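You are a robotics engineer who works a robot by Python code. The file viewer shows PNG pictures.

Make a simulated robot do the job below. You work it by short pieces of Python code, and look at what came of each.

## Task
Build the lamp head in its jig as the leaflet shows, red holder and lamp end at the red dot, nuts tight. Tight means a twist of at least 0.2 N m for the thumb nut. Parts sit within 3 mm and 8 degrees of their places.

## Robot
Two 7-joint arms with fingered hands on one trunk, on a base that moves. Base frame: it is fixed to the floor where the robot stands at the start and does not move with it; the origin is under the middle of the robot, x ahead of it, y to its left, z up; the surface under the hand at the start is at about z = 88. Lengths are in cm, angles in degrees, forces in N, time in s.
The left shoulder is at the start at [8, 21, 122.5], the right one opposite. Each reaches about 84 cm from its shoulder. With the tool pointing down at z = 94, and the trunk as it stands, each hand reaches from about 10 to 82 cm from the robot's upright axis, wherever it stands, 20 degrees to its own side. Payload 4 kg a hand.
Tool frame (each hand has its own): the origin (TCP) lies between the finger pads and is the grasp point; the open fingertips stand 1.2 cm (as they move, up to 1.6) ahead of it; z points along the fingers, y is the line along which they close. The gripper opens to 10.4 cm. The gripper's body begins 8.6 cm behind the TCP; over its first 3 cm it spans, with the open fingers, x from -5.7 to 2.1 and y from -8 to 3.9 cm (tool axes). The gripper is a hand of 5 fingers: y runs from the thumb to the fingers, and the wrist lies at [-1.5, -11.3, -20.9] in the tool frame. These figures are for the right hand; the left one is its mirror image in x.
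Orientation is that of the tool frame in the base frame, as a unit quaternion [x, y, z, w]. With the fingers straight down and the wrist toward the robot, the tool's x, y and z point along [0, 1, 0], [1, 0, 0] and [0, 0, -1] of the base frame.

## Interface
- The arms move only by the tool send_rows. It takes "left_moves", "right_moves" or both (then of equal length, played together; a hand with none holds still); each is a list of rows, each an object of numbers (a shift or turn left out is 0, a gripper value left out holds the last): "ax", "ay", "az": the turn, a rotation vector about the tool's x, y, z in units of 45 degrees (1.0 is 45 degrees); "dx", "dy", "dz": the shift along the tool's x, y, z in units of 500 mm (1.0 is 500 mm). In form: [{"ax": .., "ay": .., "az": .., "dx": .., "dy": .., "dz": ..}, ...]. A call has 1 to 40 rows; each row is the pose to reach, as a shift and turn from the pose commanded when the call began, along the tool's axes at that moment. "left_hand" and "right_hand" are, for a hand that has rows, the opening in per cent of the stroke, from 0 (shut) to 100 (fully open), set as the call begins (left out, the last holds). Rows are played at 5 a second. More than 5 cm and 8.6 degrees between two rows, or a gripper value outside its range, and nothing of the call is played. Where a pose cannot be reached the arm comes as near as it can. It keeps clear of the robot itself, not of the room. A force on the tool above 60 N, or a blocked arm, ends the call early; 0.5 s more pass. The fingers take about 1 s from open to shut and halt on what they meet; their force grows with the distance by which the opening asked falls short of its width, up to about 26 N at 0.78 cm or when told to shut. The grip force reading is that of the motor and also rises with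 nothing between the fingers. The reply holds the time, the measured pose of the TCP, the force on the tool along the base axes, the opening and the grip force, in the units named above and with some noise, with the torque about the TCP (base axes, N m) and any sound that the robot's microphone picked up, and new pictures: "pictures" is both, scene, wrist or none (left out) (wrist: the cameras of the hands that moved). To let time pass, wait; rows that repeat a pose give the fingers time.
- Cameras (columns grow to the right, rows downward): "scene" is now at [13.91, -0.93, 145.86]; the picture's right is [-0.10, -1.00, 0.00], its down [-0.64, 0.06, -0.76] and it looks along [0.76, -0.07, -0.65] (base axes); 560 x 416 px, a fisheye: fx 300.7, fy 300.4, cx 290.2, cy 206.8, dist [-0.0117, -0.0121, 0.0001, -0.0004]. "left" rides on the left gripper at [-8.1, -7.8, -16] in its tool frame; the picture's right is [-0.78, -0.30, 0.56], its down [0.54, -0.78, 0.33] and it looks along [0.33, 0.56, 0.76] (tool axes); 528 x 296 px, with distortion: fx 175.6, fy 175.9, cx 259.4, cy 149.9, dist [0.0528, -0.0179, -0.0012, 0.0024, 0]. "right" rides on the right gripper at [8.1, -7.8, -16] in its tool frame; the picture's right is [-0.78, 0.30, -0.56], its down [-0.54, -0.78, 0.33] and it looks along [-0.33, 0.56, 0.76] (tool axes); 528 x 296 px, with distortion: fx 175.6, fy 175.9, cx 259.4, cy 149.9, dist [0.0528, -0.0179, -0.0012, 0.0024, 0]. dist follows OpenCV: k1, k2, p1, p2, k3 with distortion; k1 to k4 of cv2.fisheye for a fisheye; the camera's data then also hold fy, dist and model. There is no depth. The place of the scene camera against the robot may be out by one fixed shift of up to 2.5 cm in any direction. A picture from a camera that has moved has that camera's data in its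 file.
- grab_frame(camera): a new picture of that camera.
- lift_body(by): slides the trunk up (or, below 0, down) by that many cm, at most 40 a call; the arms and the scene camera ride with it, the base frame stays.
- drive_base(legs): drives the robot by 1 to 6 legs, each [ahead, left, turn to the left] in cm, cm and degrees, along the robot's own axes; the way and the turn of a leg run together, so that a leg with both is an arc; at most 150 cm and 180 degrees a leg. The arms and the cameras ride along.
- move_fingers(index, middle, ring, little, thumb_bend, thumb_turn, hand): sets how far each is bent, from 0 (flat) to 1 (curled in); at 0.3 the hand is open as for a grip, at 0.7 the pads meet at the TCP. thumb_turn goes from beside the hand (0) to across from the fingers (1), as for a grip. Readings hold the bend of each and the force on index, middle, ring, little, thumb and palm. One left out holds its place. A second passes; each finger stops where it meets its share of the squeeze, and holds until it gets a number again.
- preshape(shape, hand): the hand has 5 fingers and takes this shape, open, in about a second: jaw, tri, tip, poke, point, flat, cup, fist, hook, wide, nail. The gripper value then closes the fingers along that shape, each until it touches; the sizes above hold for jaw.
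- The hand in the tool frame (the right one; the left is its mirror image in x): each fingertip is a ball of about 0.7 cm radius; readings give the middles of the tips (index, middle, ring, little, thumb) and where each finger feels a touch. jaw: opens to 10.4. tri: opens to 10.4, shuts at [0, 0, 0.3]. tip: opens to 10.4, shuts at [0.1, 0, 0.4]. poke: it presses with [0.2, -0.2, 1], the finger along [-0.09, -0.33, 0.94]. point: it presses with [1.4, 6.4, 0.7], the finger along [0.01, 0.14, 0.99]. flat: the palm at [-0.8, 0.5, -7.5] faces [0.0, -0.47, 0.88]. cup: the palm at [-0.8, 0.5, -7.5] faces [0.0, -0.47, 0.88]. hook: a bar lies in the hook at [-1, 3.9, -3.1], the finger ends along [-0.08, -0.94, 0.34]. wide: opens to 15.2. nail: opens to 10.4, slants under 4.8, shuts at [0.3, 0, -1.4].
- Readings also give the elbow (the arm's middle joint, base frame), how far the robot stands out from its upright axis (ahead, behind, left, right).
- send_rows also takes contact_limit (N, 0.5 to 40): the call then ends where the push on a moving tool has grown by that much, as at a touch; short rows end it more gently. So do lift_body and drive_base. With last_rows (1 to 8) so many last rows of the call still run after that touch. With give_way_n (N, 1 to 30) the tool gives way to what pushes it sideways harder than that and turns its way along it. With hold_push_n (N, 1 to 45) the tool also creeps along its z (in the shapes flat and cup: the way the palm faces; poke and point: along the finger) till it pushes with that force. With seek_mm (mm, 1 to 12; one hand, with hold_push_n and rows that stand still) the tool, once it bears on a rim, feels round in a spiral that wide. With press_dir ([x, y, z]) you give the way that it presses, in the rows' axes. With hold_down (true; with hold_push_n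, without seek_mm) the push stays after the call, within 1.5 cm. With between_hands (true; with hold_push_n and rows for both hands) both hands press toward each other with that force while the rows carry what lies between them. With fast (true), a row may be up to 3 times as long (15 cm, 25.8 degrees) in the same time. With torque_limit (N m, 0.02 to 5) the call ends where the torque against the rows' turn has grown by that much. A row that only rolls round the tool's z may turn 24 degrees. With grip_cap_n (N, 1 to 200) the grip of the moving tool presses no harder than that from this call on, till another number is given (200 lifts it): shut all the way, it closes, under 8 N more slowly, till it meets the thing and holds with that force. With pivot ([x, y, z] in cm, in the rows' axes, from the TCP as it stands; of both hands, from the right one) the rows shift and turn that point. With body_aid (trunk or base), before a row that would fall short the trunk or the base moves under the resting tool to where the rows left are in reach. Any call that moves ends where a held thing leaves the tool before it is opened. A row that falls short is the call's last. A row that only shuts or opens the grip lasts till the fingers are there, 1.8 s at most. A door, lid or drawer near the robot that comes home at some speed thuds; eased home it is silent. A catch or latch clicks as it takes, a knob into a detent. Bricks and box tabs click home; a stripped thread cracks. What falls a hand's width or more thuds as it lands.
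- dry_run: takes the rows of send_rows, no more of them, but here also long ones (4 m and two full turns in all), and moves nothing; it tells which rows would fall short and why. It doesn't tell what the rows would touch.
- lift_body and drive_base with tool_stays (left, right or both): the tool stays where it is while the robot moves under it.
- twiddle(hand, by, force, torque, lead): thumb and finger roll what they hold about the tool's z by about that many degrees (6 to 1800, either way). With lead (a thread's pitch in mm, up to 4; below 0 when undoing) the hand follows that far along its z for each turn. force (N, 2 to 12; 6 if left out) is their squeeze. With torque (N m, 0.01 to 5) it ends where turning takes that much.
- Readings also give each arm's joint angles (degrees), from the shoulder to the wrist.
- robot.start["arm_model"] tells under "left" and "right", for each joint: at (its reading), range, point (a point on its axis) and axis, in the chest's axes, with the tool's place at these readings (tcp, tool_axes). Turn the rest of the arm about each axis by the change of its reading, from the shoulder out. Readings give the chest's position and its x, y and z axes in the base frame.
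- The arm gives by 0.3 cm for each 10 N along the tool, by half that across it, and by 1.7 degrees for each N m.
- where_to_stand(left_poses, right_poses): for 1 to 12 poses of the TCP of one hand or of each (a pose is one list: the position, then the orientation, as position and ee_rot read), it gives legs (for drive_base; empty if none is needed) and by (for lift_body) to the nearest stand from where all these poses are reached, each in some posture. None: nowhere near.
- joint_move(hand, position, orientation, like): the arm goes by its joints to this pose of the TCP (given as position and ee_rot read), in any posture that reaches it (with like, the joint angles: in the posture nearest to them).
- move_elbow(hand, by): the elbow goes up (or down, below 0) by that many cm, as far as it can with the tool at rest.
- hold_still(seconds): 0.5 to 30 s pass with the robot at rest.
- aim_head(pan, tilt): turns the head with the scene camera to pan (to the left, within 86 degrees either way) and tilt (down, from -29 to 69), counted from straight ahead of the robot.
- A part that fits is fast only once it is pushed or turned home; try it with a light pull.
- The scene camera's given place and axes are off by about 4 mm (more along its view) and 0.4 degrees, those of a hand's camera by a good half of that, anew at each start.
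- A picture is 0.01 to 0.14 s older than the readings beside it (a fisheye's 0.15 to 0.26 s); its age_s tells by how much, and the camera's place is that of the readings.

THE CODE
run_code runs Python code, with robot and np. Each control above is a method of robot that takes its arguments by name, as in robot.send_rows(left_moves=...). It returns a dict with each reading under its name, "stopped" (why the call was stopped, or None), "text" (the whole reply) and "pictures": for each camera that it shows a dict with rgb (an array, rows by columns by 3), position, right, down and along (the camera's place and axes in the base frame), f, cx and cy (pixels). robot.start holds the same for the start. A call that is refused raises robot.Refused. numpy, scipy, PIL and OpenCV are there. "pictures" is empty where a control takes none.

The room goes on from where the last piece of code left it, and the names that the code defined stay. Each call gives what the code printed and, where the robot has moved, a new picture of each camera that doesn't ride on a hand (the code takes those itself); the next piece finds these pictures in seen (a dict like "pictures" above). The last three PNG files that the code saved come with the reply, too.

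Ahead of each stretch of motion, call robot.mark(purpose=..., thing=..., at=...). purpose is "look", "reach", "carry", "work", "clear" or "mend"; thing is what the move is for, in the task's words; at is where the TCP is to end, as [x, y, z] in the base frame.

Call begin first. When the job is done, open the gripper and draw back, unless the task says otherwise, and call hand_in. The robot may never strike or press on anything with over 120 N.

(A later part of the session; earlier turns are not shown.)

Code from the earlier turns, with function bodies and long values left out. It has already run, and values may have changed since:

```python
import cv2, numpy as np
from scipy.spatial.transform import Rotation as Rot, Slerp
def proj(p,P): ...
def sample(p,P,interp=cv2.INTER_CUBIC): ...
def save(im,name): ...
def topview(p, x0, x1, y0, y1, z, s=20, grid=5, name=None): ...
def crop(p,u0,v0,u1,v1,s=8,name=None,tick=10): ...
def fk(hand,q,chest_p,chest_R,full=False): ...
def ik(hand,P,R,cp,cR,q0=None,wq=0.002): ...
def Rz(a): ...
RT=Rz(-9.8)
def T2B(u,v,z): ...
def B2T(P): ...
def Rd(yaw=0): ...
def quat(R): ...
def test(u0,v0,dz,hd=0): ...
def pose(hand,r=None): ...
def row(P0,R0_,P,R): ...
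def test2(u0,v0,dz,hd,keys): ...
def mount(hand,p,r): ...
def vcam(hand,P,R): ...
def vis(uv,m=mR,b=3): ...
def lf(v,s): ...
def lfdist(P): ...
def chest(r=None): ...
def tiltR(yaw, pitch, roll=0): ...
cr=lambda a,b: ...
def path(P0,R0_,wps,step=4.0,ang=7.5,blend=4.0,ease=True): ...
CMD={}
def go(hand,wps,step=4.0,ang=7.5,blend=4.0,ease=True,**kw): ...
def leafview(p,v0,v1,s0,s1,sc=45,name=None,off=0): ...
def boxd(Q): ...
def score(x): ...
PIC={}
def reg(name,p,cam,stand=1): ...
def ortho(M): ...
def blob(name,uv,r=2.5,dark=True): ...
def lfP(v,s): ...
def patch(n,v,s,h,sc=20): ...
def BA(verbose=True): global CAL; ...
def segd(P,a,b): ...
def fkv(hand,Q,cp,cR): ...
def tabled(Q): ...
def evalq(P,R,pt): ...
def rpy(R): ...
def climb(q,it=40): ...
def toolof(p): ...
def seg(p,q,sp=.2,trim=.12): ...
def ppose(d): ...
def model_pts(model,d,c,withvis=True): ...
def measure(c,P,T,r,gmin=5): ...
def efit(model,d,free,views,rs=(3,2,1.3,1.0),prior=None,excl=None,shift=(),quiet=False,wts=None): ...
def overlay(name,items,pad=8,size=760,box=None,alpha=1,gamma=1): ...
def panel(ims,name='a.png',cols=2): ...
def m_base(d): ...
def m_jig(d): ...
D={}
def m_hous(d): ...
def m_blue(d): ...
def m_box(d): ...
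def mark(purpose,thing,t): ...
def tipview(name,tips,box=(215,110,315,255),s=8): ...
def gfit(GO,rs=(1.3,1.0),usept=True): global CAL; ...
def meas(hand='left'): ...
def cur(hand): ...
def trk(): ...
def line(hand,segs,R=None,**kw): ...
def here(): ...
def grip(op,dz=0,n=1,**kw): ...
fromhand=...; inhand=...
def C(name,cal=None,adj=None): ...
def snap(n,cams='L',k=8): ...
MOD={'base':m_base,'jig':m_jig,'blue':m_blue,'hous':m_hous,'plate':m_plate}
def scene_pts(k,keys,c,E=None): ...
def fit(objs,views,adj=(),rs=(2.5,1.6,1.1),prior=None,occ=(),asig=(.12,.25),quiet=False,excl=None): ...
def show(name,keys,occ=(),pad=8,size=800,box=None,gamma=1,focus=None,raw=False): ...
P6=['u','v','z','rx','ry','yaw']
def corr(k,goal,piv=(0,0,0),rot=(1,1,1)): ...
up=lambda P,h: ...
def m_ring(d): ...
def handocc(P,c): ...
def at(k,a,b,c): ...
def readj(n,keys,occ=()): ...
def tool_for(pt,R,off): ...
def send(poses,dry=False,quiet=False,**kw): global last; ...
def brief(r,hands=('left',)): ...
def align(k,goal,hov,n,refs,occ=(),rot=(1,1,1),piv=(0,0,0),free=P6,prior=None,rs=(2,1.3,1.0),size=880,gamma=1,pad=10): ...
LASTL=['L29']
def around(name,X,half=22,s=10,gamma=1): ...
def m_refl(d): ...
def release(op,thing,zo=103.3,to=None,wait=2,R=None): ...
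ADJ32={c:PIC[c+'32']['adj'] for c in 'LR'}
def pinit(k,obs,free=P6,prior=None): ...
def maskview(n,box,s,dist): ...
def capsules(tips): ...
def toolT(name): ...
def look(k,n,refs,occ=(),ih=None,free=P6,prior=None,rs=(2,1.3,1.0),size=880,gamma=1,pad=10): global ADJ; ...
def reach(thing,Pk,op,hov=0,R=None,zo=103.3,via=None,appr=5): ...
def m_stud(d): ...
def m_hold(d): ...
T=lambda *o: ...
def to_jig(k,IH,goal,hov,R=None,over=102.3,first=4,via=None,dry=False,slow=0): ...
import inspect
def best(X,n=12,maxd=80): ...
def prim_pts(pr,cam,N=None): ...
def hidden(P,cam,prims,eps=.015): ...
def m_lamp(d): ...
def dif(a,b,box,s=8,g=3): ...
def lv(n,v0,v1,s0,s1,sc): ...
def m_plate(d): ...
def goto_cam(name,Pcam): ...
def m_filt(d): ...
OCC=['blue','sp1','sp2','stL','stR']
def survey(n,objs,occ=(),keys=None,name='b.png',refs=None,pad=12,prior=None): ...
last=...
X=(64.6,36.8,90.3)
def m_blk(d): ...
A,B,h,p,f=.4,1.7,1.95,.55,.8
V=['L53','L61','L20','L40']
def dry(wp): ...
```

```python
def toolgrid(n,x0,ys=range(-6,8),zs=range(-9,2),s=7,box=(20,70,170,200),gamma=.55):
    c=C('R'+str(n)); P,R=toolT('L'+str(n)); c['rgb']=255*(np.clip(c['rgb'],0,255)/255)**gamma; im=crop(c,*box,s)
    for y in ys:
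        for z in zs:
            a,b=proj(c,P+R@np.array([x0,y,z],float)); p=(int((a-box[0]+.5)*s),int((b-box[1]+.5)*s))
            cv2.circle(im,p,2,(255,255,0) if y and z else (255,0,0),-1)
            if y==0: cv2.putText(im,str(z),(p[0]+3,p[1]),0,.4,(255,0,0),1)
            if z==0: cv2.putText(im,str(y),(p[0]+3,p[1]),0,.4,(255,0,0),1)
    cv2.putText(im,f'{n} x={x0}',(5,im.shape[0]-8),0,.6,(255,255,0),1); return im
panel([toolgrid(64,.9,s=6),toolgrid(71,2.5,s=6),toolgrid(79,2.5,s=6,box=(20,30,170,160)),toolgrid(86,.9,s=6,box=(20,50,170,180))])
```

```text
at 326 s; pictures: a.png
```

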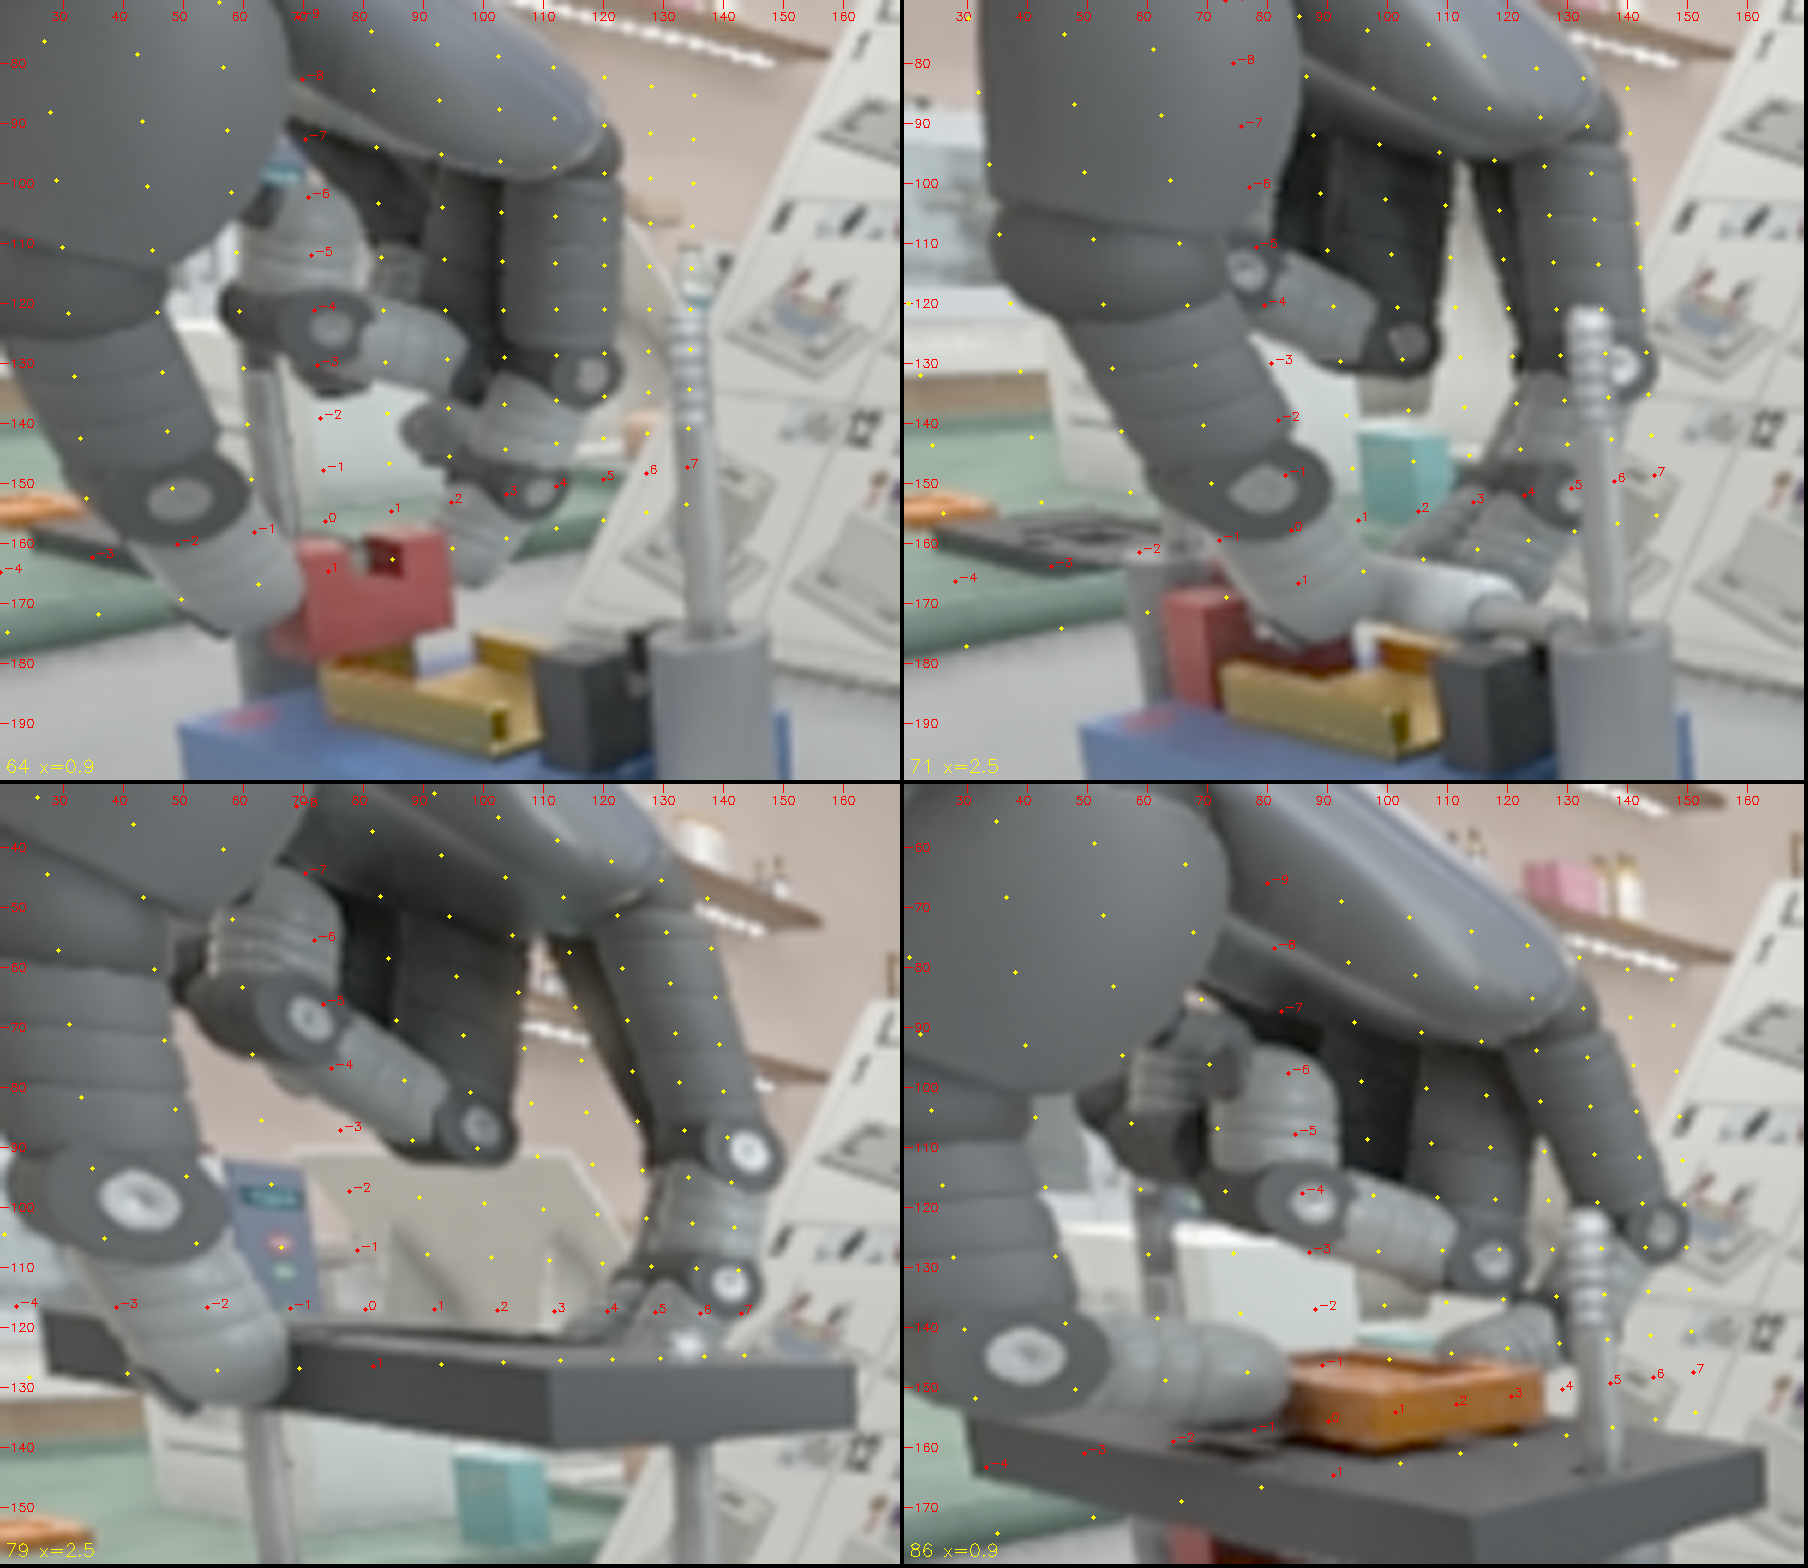

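```python
def Rl(yaw,a): return Rd(yaw)@Rot.from_euler('y',a,degrees=True).as_matrix()
cp=np.array(last['chest position']); cR=np.array(last['chest axes']).T; q=np.array(last['left_joint angles'])
def chain(wp,q=q):
    P0,R0_=cur('left'); pp=path(P0,R0_,[(T2B(*p),R) for p,R in wp],step=6,ang=12,blend=0.01,ease=False); 
    for i,(P,R) in enumerate(pp):
        q,e1,e2=ik('left',P,R,cp,cR,q); pts=fk('left',q,cp,cR,True)[2]
        if i%3==0 or e1>.3: print(B2T(P).round(0),q.round(0),round(e1,1),'elbow',B2T(pts[3]).round(0),'wrist',B2T(pts[5]).round(0))
wf=[((67,-8,104.5),Rl(15,0)),((64.4,27,99),Rl(85,-15)),((64.4,33.1,96),Rl(90,-15)),((64.4,33.1,91.2),Rl(90,-15)),((64.4,33.1,97),Rl(90,-15)),((67,10,103),Rl(0,-15)),((70,-14,105.5),Rl(-85,-15)),((70,-25,105.5),Rl(-90,-15)),((69.6,-25,98.5),Rl(-90,-15))]
wn=[((70,-25,105),Rl(-90,-15)),((67,-8,105),Rl(-90,0)),((64.2,36,99),Rl(-90,33)),((64.2,40.5,96),Rl(-90,33)),((64.2,40.5,91.2),Rl(-90,33)),((64.2,40.5,97),Rl(-90,33)),((65,-10,105),Rl(-90,33)),((65.4,-25,105),Rl(-90,33)),((65.6,-25,98.5),Rl(-90,33))]
print(dry(wf)); print(dry(wf[:1]+wn[1:]))
chain(wf+wn)
```

```text
every row is in reach
left fingertips at the last pose, as now bent (base frame): [[62.9, -38.8, 98.0], [64.5, -39.0, 97.7], [68.1, -36.5, 102.9], [69.4, -36.5, 103.3], [64.5, -34.1, 98.0]]
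every row is in reach
left fingertips at the last pose, as now bent (base frame): [[59.5, -38.2, 97.4], [60.8, -38.3, 98.4], [59.5, -35.1, 104.2], [60.1, -34.9, 105.4], [60.8, -33.5, 98.0]]
[ 68. -18. 105.] [-11.  97. -92.  82.  61. -97. 101.] 0.0 elbow [ 62.  12. 126.] wrist [ 56. -18. 125.]
[ 66.  -1. 103.] [  14.  103.  -97.  110.   69. -101.  129.] 0.0 elbow [ 61.  24. 130.] wrist [ 55.  -4. 124.]
[ 65.  17. 101.] [  42.  101. -102.  124.   66. -104.  155.] 0.0 elbow [ 55.  37. 129.] wrist [ 55.   8. 120.]
[64. 33. 95.] [  74.   86. -108.  121.   46. -100.  150.] 0.0 elbow [ 42.  47. 122.] wrist [ 58.  22. 115.]
[65. 29. 98.] [  73.   89. -103.  127.   45.  -97.  140.] 0.0 elbow [ 42.  47. 123.] wrist [ 55.  20. 118.]
[ 66.  20. 100.] [ 73.  85. -96. 133.  43. -86. 111.] 0.0 elbow [ 42.  46. 121.] wrist [ 53.  18. 120.]
[ 67.  11. 103.] [ 67.  80. -86. 129.  54. -74.  76.] 0.0 elbow [ 45.  45. 117.] wrist [ 55.  17. 123.]
[ 68.   1. 104.] [ 49.  76. -78. 113.  72. -68.  39.] 0.0 elbow [ 52.  40. 115.] wrist [ 62.  13. 124.]
[ 69.  -9. 105.] [ 25.  76. -70.  86.  91. -72.  -2.] 0.0 elbow [ 59.  30. 115.] wrist [ 71.   4. 125.]
[ 70. -23. 105.] [ -8.  81. -61.  49.  94. -79. -27.] 0.0 elbow [ 62.  13. 117.] wrist [ 77. -12. 125.]
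[ 70. -23. 105.] [ -7.  79. -61.  53.  92. -79. -27.] 0.0 elbow [ 62.  14. 116.] wrist [ 76. -11. 125.]
[ 67.  -5. 105.] [ 32.  78. -73.  97.  93. -73. -24.] 0.0 elbow [ 58.  33. 116.] wrist [ 68.   6. 126.]
[ 66.  12. 102.] [ 71.  71. -77. 114.  95. -73. -52.] 0.0 elbow [ 42.  44. 113.] wrist [ 62.  24. 123.]
[ 65.  30. 100.] [ 95.  49. -62. 105.  91. -95. -93.] 0.0 elbow [ 31.  40. 102.] wrist [ 56.  41. 119.]
[64. 40. 93.] [  95.   40.  -50.   84.   82. -104. -122.] 0.0 elbow [31. 36. 99.] wrist [ 54.  52. 111.]
[64. 27. 99.] [  92.   35.  -55.  112.   81. -101.  -95.] 0.0 elbow [32. 34. 98.] wrist [ 54.  39. 117.]
[ 65.  10. 102.] [ 76.  53. -79. 129.  70. -72. -53.] 0.0 elbow [ 39.  41. 105.] wrist [ 55.  21. 120.]
[ 65.  -8. 105.] [ 30.  74. -80. 120.  52. -68.  -8.] 0.0 elbow [ 58.  32. 114.] wrist [ 55.   3. 123.]
[ 65. -25. 104.] [ -6.  75. -75.  92.  42. -70.  -1.] 0.0 elbow [ 62.  15. 115.] wrist [ 55. -14. 123.]
at 326 s; pictures: scene
```

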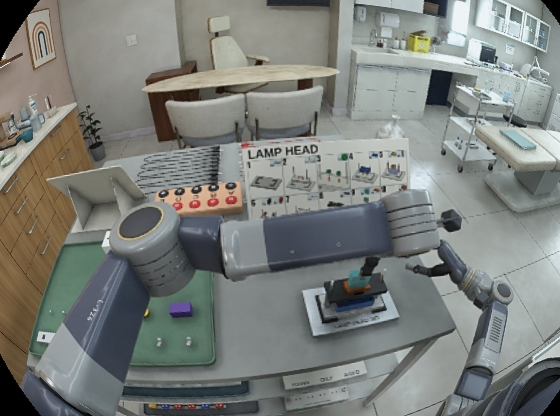

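```python
for k in('b1','b2'): D[k].update(A=.78,B=3.55,h=1.94,p=.55,f=.8)
Rk=Rl(90-.4,-15); BALL=np.array([0,0,.38])
pin=at('b1',.05,0,1.35); Pk=tool_for(pin,Rk,BALL); print(pin,Pk)
mark('reach','copper block',Pk)
wp=[(T2B(67,-8,104.5),Rl(15,0)),(T2B(64.4,27,99),Rl(85,-15)),(T2B(*up(Pk,5)),Rk),(T2B(*up(Pk,2.4)),Rk)]
t=go('left',wp,blend=3,dry=True); print(t)
if 'short' not in t:
    r=robot.preshape(shape='tip',hand='left'); last=r
    go('left',wp,blend=3,left_hand=47); trk(); print(last['left_fingertips'])
    snap(98,'L',12); PIC['L98']['adj']=np.zeros(6)
    panel([show('L98',['b1','b2'],pad=25,size=1200)],'b.png',1)
```

```text
[64.3  33.07 90.92] [64.2  33.08 91.29]
every row is in reach
left fingertips at the last pose, as now bent (base frame): [[69.9, 23.8, 92.9], [68.3, 23.9, 92.5], [64.7, 21.6, 97.8], [63.4, 21.6, 98.2], [68.2, 19.1, 92.9]]
t=330.9 stopped=no
 left T=[63.68 33.13 93.1 ] rpy=[-14.68   0.13  89.52] F=[-0.69 -0.73  0.3 ] M=[ 0.01 -0.03  0.03] w=4.85 gf=0.1 ff=[0.1, 0.1, 0.0, 0.0, 0.1, 0.1] q=[  69.   94. -118.  122.   49.  -91.  159.]
 trk [-0.52  0.05 -0.59 -0.13  0.32 -0.08]
[[-0.02, 3.1, 0.48], [0.76, -0.36, -4.72], [2.52, -0.74, -5.63], [3.7, -0.8, -6.13], [0.0, -3.19, 0.32]]
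at 331 s; pictures: scene, b.png
```

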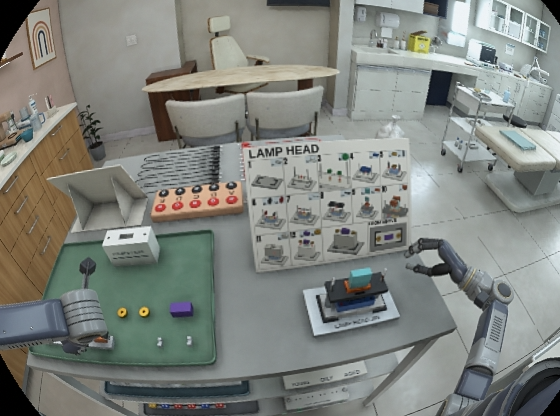

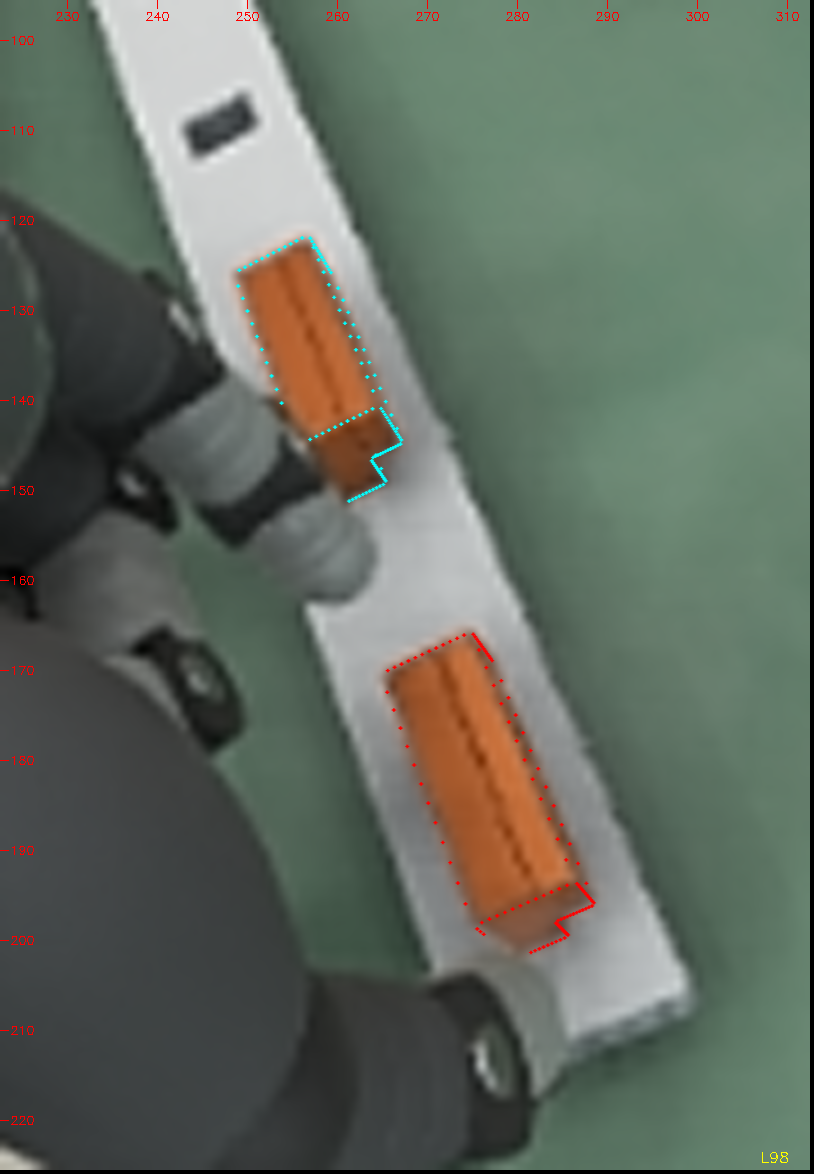

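```python
print(toolT('L98')[0],B2T(meas()[0]),here(),last['chest position'])
fit({'b1':[],'b2':[]},['L98'],adj=['L98'],rs=(2,1.3,1)); print(toolT('L98')[0])
P,R=toolT('L98'); print('ball',P+R@BALL,'pin',pin)
```

```text
[63.68 33.13 93.1 ] [63.68 33.13 93.1 ] [64.2  33.08 93.69] [22.86, -6.15, 122.69]
 adj {'L98': array([ 0.  ,  0.06, -0.12,  0.14, -0.03,  0.14])}
 res 0.12
[63.67 33.06 93.19]
ball [63.77 33.06 92.82] pin [64.3  33.07 90.92]
at 331 s; pictures: none, as the robot has not moved
```

```python
Pc=here()+pin-(P+R@BALL)
line('left',[(up(Pc,1.0),.5),(Pc,.35),(Pc,1)],contact_limit=3)
snap(99,'L',10); PIC['L99']['adj']=PIC['L98']['adj'].copy(); fit({'b1':[],'b2':[]},['L99'],adj=['L99'],rs=(2,1.3,1))
P,R=toolT('L99'); print('ball',P+R@BALL,'pin',pin)
e=pin-(P+R@BALL)
if np.linalg.norm(e)<.3:
    P0,Rr=cur('left'); r=send({'left':[(P0+RT@e*.7,Rr)]},left_hand=0,grip_cap_n=13); print(r['left_fingertips'])
    snap(100,'L',10); PIC['L100']['adj']=PIC['L99']['adj'].copy(); fit({'b2':[],'b1':P6},['L100'],adj=['L100'],rs=(2,1.3,1),prior={'z':.05,'rx':2,'ry':2,'yaw':2})
    IH=inhand(D['b1'],'L100'); print(IH); LASTL[0]='L100'
    panel([show('L100',['b1','b2'],pad=15,size=1000)],'b.png',1)
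```

```text
t=333.4 stopped=no
 left T=[64.3  33.12 91.12] rpy=[-14.58   0.16  89.85] F=[ 1.22 -0.6  -0.5 ] M=[ 0.02  0.   -0.03] w=4.85 gf=0.0 ff=[0.0, 0.1, 0.0, 0.0, 0.0, 0.1] q=[  69.   89. -119.  118.   45.  -92.  158.]
 trk [-0.43  0.03 -0.66 -0.16  0.42  0.25]
 adj {'L99': array([ 0.03, -0.01, -0.2 ,  0.08,  0.05, -0.06])}
 res 0.12
ball [64.48 33.03 90.91] pin [64.3  33.07 90.92]
t=334.1 stopped=no
 left T=[64.3  33.08 91.21] rpy=[-14.57   0.31  89.83] F=[-0.46  0.33  0.3 ] M=[ 0.01  0.   -0.02] w=3.54 gf=0.1 ff=[0.4, 0.0, 0.0, 0.0, 0.2, 0.0] q=[  69.   89. -119.  118.   45.  -92.  158.]
 left_touch: [[0.03, 1.8, 0.4], -, -, -, -]
[[0.05, 2.52, 0.32], [0.76, -0.36, -4.72], [2.52, -0.74, -5.63], [3.7, -0.8, -6.13], [0.03, -2.59, 0.21]]
b1 u=64.23(0.04) v=33.06(0.06) z=89.57(0.05) rx=-0.65(1.08) ry=-0.09(1.07) yaw=-0.50(0.46) {'L100': 83}
 adj {'L100': array([-0.05, -0.02, -0.09,  0.05, -0.05,  0.15])}
 res 0.13
(array([ 0.46, -0.01,  1.7 ]), array([[-0.97, -0.  , -0.25],
       [-0.  ,  1.  ,  0.01],
       [ 0.25,  0.01, -0.97]]))
at 334 s; pictures: scene, b.png
```

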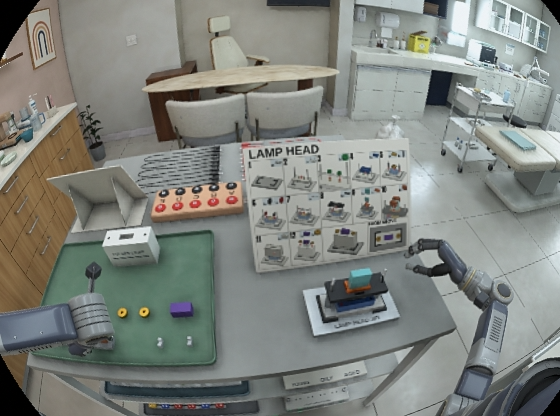

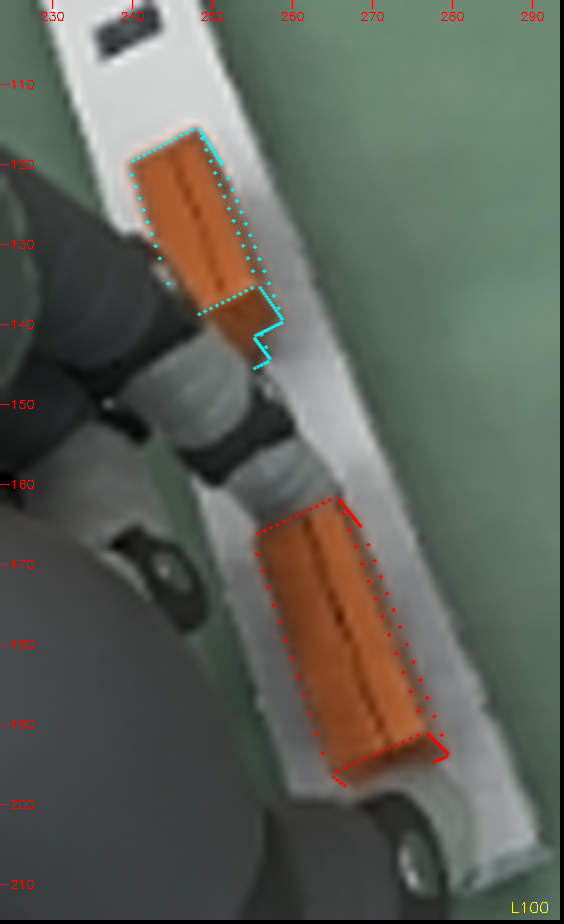

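```python
mark('carry','copper block',[69.7,-24.9,98.6])
P0,Rr=cur('left')
pp=[(P0,Rr)]*3+[(P0+[0,0,h],Rr) for h in (.25,.5,.8,1.1,1.6,2.4,3.4,4.2)]
r=send({'left':pp}); trk(); print(r['left_fingertips'])
snap(101,'L',10); PIC['L101']['adj']=PIC['L100']['adj'].copy(); D['b1']=fromhand(D['b1'],IH,'L101')
fit({'b1':P6},['L101'],rs=(2,1.3,1),prior={'z':.1,'rx':2,'ry':3,'yaw':2})
IH=inhand(D['b1'],'L101'); print(IH); LASTL[0]='L101'
panel([show('L101',['b1'],pad=35,size=1000)],'b.png',1)
```

```text
t=336.7 stopped=no
 left T=[64.22 33.06 95.41] rpy=[-14.55   0.32  89.91] F=[ 0.51 -0.62 -1.  ] M=[-0.01  0.03  0.02] w=2.99 gf=12.6 ff=[12.3, 0.0, 0.0, 0.0, 12.3, 0.0] q=[  71.   93. -111.  122.   51.  -96.  154.]
 left_touch: [[0.0, 1.65, 0.41], -, -, -, [0.06, -1.86, 0.37]]
 trk [-0.38 -0.07 -0.58 -0.31  0.45  0.31]
[[-0.04, 2.13, 0.35], [0.8, -0.33, -5.85], [2.52, -0.36, -6.5], [3.74, -0.49, -7.07], [0.0, -2.31, 0.3]]
b1 u=64.12(0.03) v=33.03(0.07) z=93.78(0.09) rx=0.32(1.38) ry=0.03(1.12) yaw=-0.17(0.45) {'L101': 63}
 res 0.1
(array([ 0.5 , -0.02,  1.67]), array([[-0.97, -0.  , -0.25],
       [ 0.  ,  1.  , -0.01],
       [ 0.25, -0.01, -0.97]]))
at 337 s; pictures: scene, b.png
```

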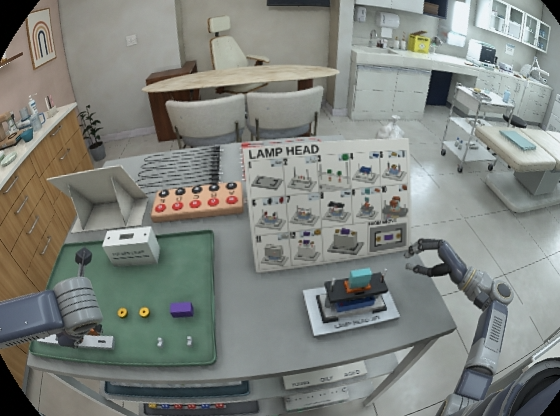

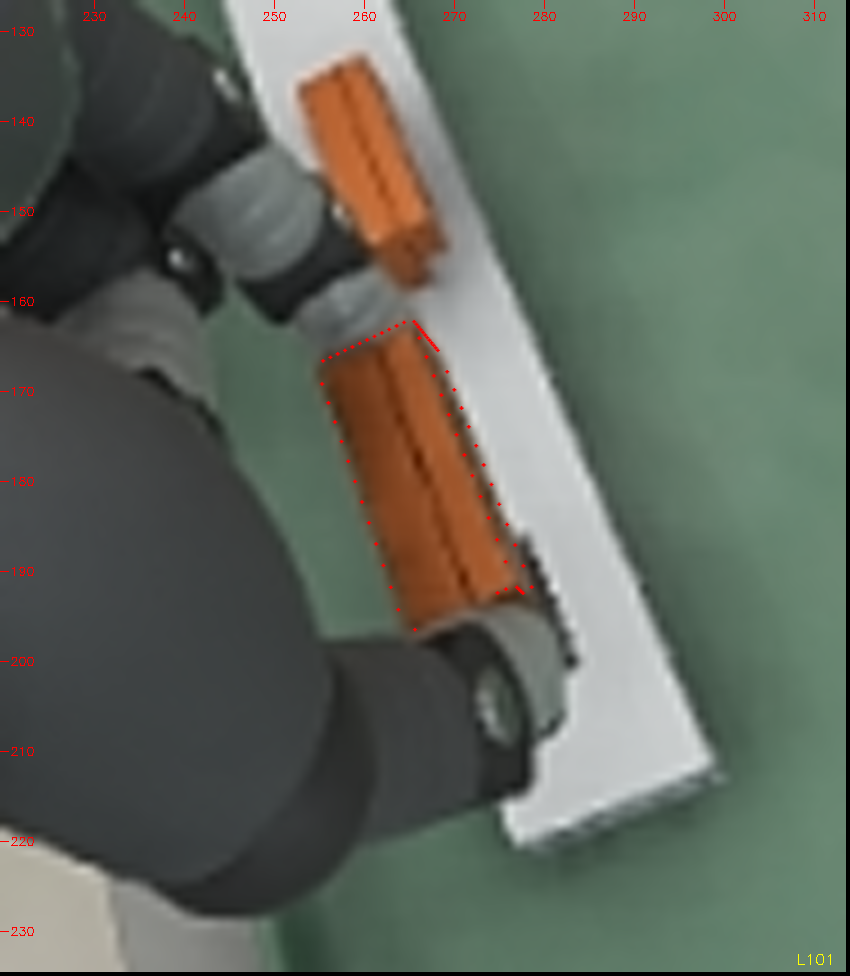

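```python
CMD['left']=meas('left')
pl=D['plate']; gp=at('plate',pl['ta'],0,pl['h']); G=dict(u=gp[0],v=gp[1],z=gp[2],yaw=pl['yaw']+180); print(G)
def tool_R(goal,IH): return RT@ppose(goal)[1]@IH[1].T
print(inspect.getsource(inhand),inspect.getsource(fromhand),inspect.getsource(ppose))
Rg=tool_R(G,IH); print(np.degrees(Rot.from_matrix(Rg@Rl(-90.7,-15).T).as_rotvec()))
Rg=Rl(-90.7,-14.6)
Ph=tool_for(gp+[.8,0,2.0],Rg,IH[0]); print(Ph)
wp=[(T2B(64.6,31,98),Rl(80,-15)),(T2B(67,10,103),Rl(0,-15)),(T2B(Ph[0],-12,105.5),Rl(-85,-15)),(T2B(Ph[0],Ph[1],105.5),Rg),(T2B(*Ph),Rg)]
t=go('left',wp,blend=2.5,dry=True); print(t)
```

```text
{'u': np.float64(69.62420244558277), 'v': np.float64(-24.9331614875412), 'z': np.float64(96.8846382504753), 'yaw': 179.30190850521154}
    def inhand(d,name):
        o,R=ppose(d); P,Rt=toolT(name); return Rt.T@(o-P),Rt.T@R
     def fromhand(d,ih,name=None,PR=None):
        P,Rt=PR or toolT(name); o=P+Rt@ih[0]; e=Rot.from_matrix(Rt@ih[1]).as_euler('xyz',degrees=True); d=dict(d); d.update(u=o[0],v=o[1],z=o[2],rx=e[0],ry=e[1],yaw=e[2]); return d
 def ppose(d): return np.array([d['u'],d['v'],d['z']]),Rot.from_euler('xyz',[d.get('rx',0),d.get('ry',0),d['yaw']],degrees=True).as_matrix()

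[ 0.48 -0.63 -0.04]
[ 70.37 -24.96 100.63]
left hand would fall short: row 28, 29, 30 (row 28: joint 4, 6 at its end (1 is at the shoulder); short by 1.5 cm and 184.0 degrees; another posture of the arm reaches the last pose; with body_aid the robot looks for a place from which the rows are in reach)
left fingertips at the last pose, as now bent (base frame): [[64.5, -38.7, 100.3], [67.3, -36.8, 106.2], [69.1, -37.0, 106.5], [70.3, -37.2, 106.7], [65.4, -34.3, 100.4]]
at 337 s; pictures: scene
```

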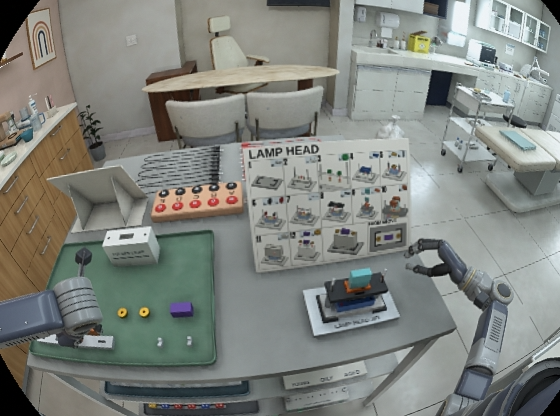

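```python
src=inspect.getsource(send).replace("a[h+'_moves']=[row(P0,Rr,P,R) for P,R in v]","a[h+'_moves']=unwrap([row(P0,Rr,P,R) for P,R in v])")
def unwrap(rows):
    pv=np.zeros(3)
    for r in rows:
        w=np.array([r.get('ax',0),r.get('ay',0),r.get('az',0)],float); n=np.linalg.norm(w)
        if n>1e-6:
            alt=w*(1-8/n)
            if np.linalg.norm(alt-pv)<np.linalg.norm(w-pv): w=alt
        r['ax'],r['ay'],r['az']=map(float,w); pv=w
    return rows
exec(src)
t=go('left',wp,blend=2.5,dry=True); print(t)
if 'short' not in t:
    go('left',wp,blend=2.5); trk()
    REF=['jig','base','plate','filt','guide']
    ADJ=dict(L=np.zeros(6),R=ADJ32['R'].copy()); look('b1',102,REF,OCC,ih=IH,pad=30)
    print(' off',np.array([(D['b1'][p]-G.get(p,0)+180)%360-180 for p in P6]),PIC['L102']['adj'])
```

```text
every row is in reach
left fingertips at the last pose, as now bent (base frame): [[64.5, -38.7, 100.3], [67.3, -36.8, 106.2], [69.1, -37.0, 106.5], [70.3, -37.2, 106.7], [65.4, -34.3, 100.4]]
t=343.1 stopped=no
 left T=[ 70.35 -25.26 100.63] rpy=[-14.3  -0.3 -90.8] F=[ 0.59 -0.51 -0.1 ] M=[-0.    0.01  0.01] w=2.9 gf=13.2 ff=[12.3, 0.0, 0.1, 0.1, 12.3, 0.1] q=[ -9.  85. -83.  44. 114. -68. -34.]
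 left_touch: [[0.0, 1.7, 0.42], -, -, -, [-0.01, -1.95, 0.31]]
 trk [-0.02 -0.31  0.01 -0.3  -0.3  -0.1 ]
 pred [ 70.48 -25.02  99.24   0.44   0.17 179.19]
b1 u=70.54(0.03) v=-25.04(0.03) z=99.12(0.02) rx=1.88(0.83) ry=0.28(0.98) yaw=177.83(0.59) {'L102': 45, 'R102': 46}
 res 0.1
 off [ 0.92 -0.11  2.23  1.88  0.28 -1.48] [-0.17 -0.09 -0.38 -0.38  0.21  0.1 ]
at 343 s; pictures: scene, a.png
```

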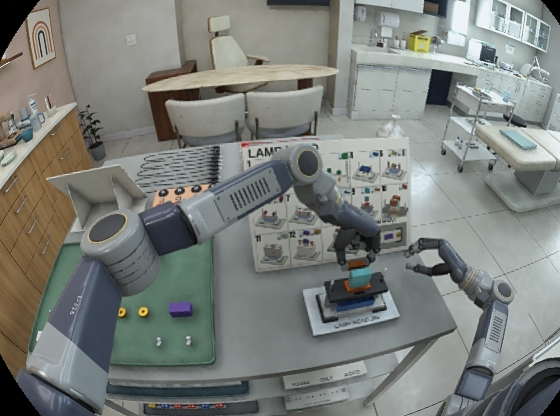

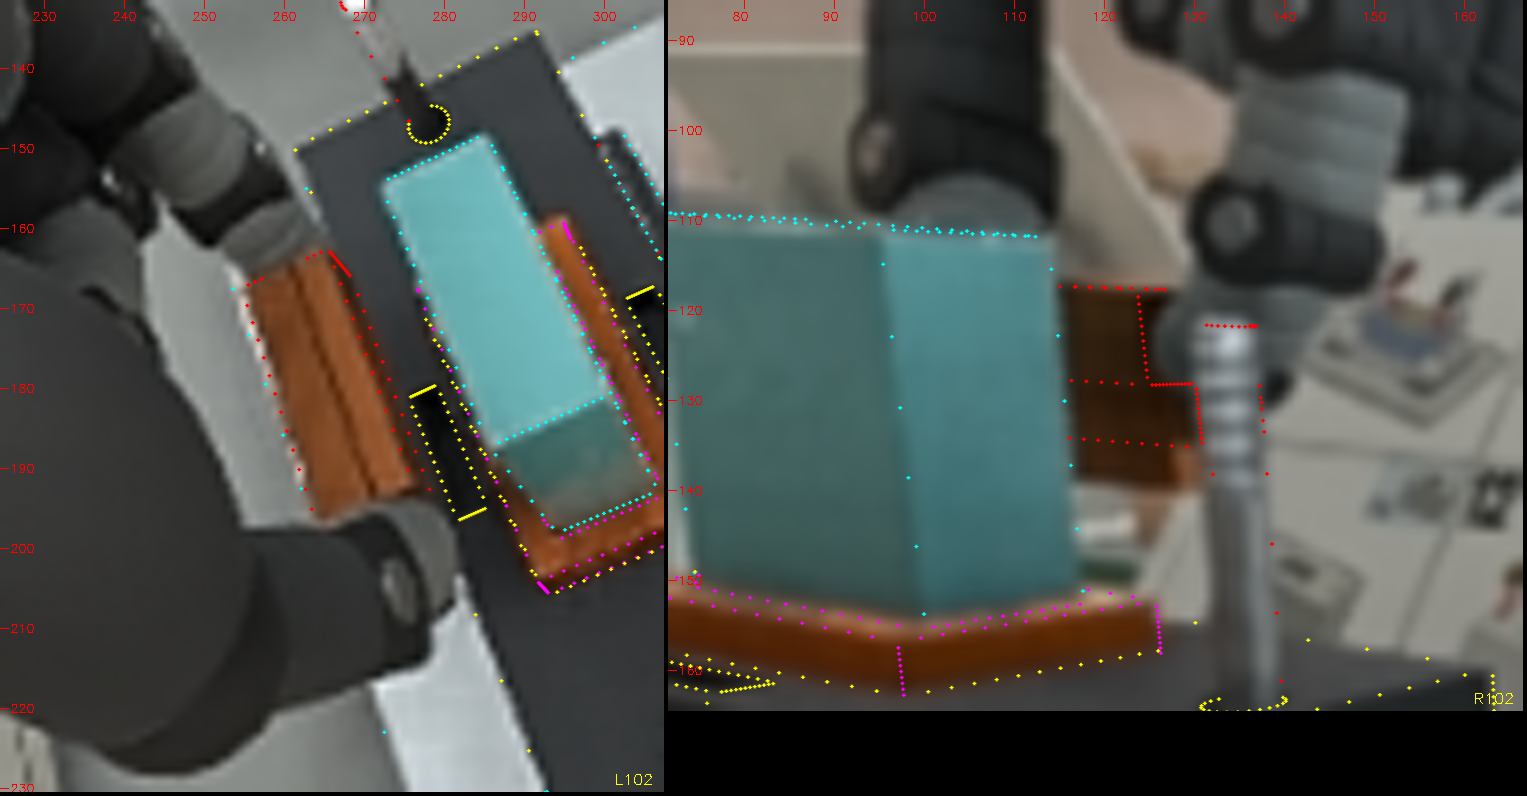

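```python
for k in('b1','b2'): D[k].update(tab=.5,ta=.36,tb=1.95,to=0.)
D['b1']=fromhand(D['b1'],IH,'L102'); D['b1'].update(z=99.12,u=70.54)
fit({'b1':P6+['tab']},['L102','R102'],occ=REF+OCC,rs=(1.5,1,1),prior={'rx':.6,'ry':1.5,'yaw':.6})
def off(k): print(' off',np.array([(D[k][p]-G.get(p,0)+180)%360-180 for p in P6]).round(2))
G2=dict(G); G2['u']+=.12
align('b1',G2,.85,103,REF,OCC,rot=(.5,.5,.5),pad=25,rs=(1.5,1.1,1),prior={'rx':.6,'ry':1,'yaw':.6},gamma=.65); off('b1')
```

```text
b1 u=70.50(0.02) v=-25.08(0.03) z=99.13(0.02) rx=0.68(0.45) ry=-0.92(0.67) yaw=178.88(0.39) tab=0.64(0.02) {'L102': 40, 'R102': 67}
 res 0.11
 shift [-0.76  0.15 -1.39] turn [ 0.33 -0.46  0.21]
t=345.7 stopped=no
 left T=[ 69.54 -24.97  99.33] rpy=[-14.14   0.27 -90.85] F=[ 0.77  0.23 -1.6 ] M=[-0.01 -0.01  0.  ] w=2.9 gf=12.7 ff=[12.2, 0.1, 0.0, 0.0, 12.3, 0.0] q=[ -9.  84. -85.  47. 114. -65. -34.]
 left_touch: [[-0.02, 1.76, 0.41], -, -, -, [0.0, -1.95, 0.3]]
 trk [-0.05 -0.15  0.09 -0.07  0.   -0.36]
 pred [ 69.7  -24.89  97.67   0.15  -0.82 179.  ]
b1 u=69.70(0.03) v=-24.84(0.04) z=97.69(0.02) rx=0.44(0.62) ry=-0.25(0.80) yaw=178.81(0.47) {'L103': 17, 'R103': 40}
 res 0.1
 off [-0.04  0.09  0.81  0.44 -0.25 -0.5 ]
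 off [ 0.08  0.09  0.81  0.44 -0.25 -0.5 ]
at 346 s; pictures: scene, a.png
```

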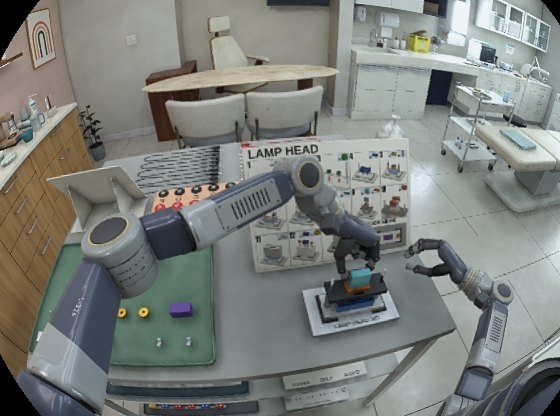

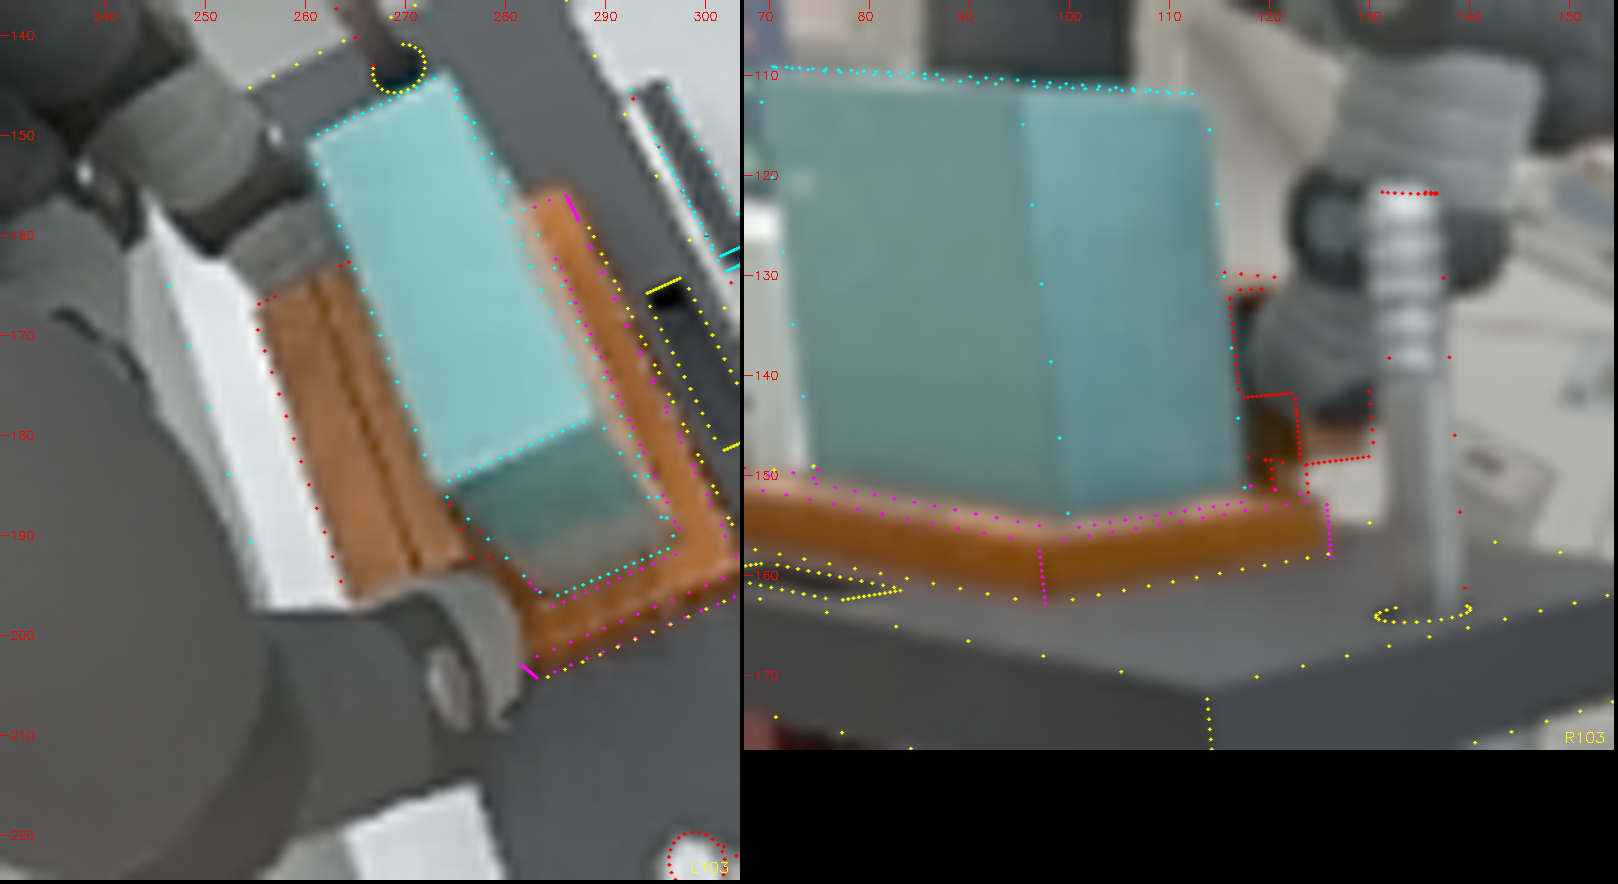

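```python
D['b1'].update(v=-24.865)
ih=inhand(D['b1'],LASTL[0]); P=here(); P1=P+np.array([-.07,-.05,-.05])
r=line('left',[(P1,.06),(P1,1),(up(P1,-.9),.09)],contact_limit=3)
look('b1',104,REF,OCC,ih=ih,pad=25,rs=(1.5,1.1,1),prior={'rx':.6,'ry':1,'yaw':.6,'u':.1,'v':.1},gamma=.65); off('b1')
```

```text
t=347.9 stopped=stopped in row 9 (left hand): the force on the tool changed by as much
 left T=[ 69.57 -25.04  99.11] rpy=[-14.11   0.39 -90.9 ] F=[0.59 0.1  1.4 ] M=[-0.01  0.01  0.01] w=2.9 gf=12.7 ff=[12.4, 0.0, 0.1, 0.1, 12.5, 0.1] q=[ -9.  84. -85.  46. 114. -65. -34.]
 left_touch: [[0.0, 1.7, 0.33], -, -, -, [0.02, -1.86, 0.23]]
 trk [ 0.05 -0.17  0.    0.05 -0.03 -0.41]
 pred [ 69.65 -24.89  97.45   0.43   0.35 178.63]
b1 u=69.64(0.02) v=-24.95(0.04) z=97.53(0.02) rx=0.65(0.59) ry=0.91(0.81) yaw=178.80(0.50) {'L104': 24, 'R104': 29}
 res 0.12
 off [ 0.01 -0.02  0.65  0.65  0.91 -0.5 ]
at 348 s; pictures: scene, a.png
```

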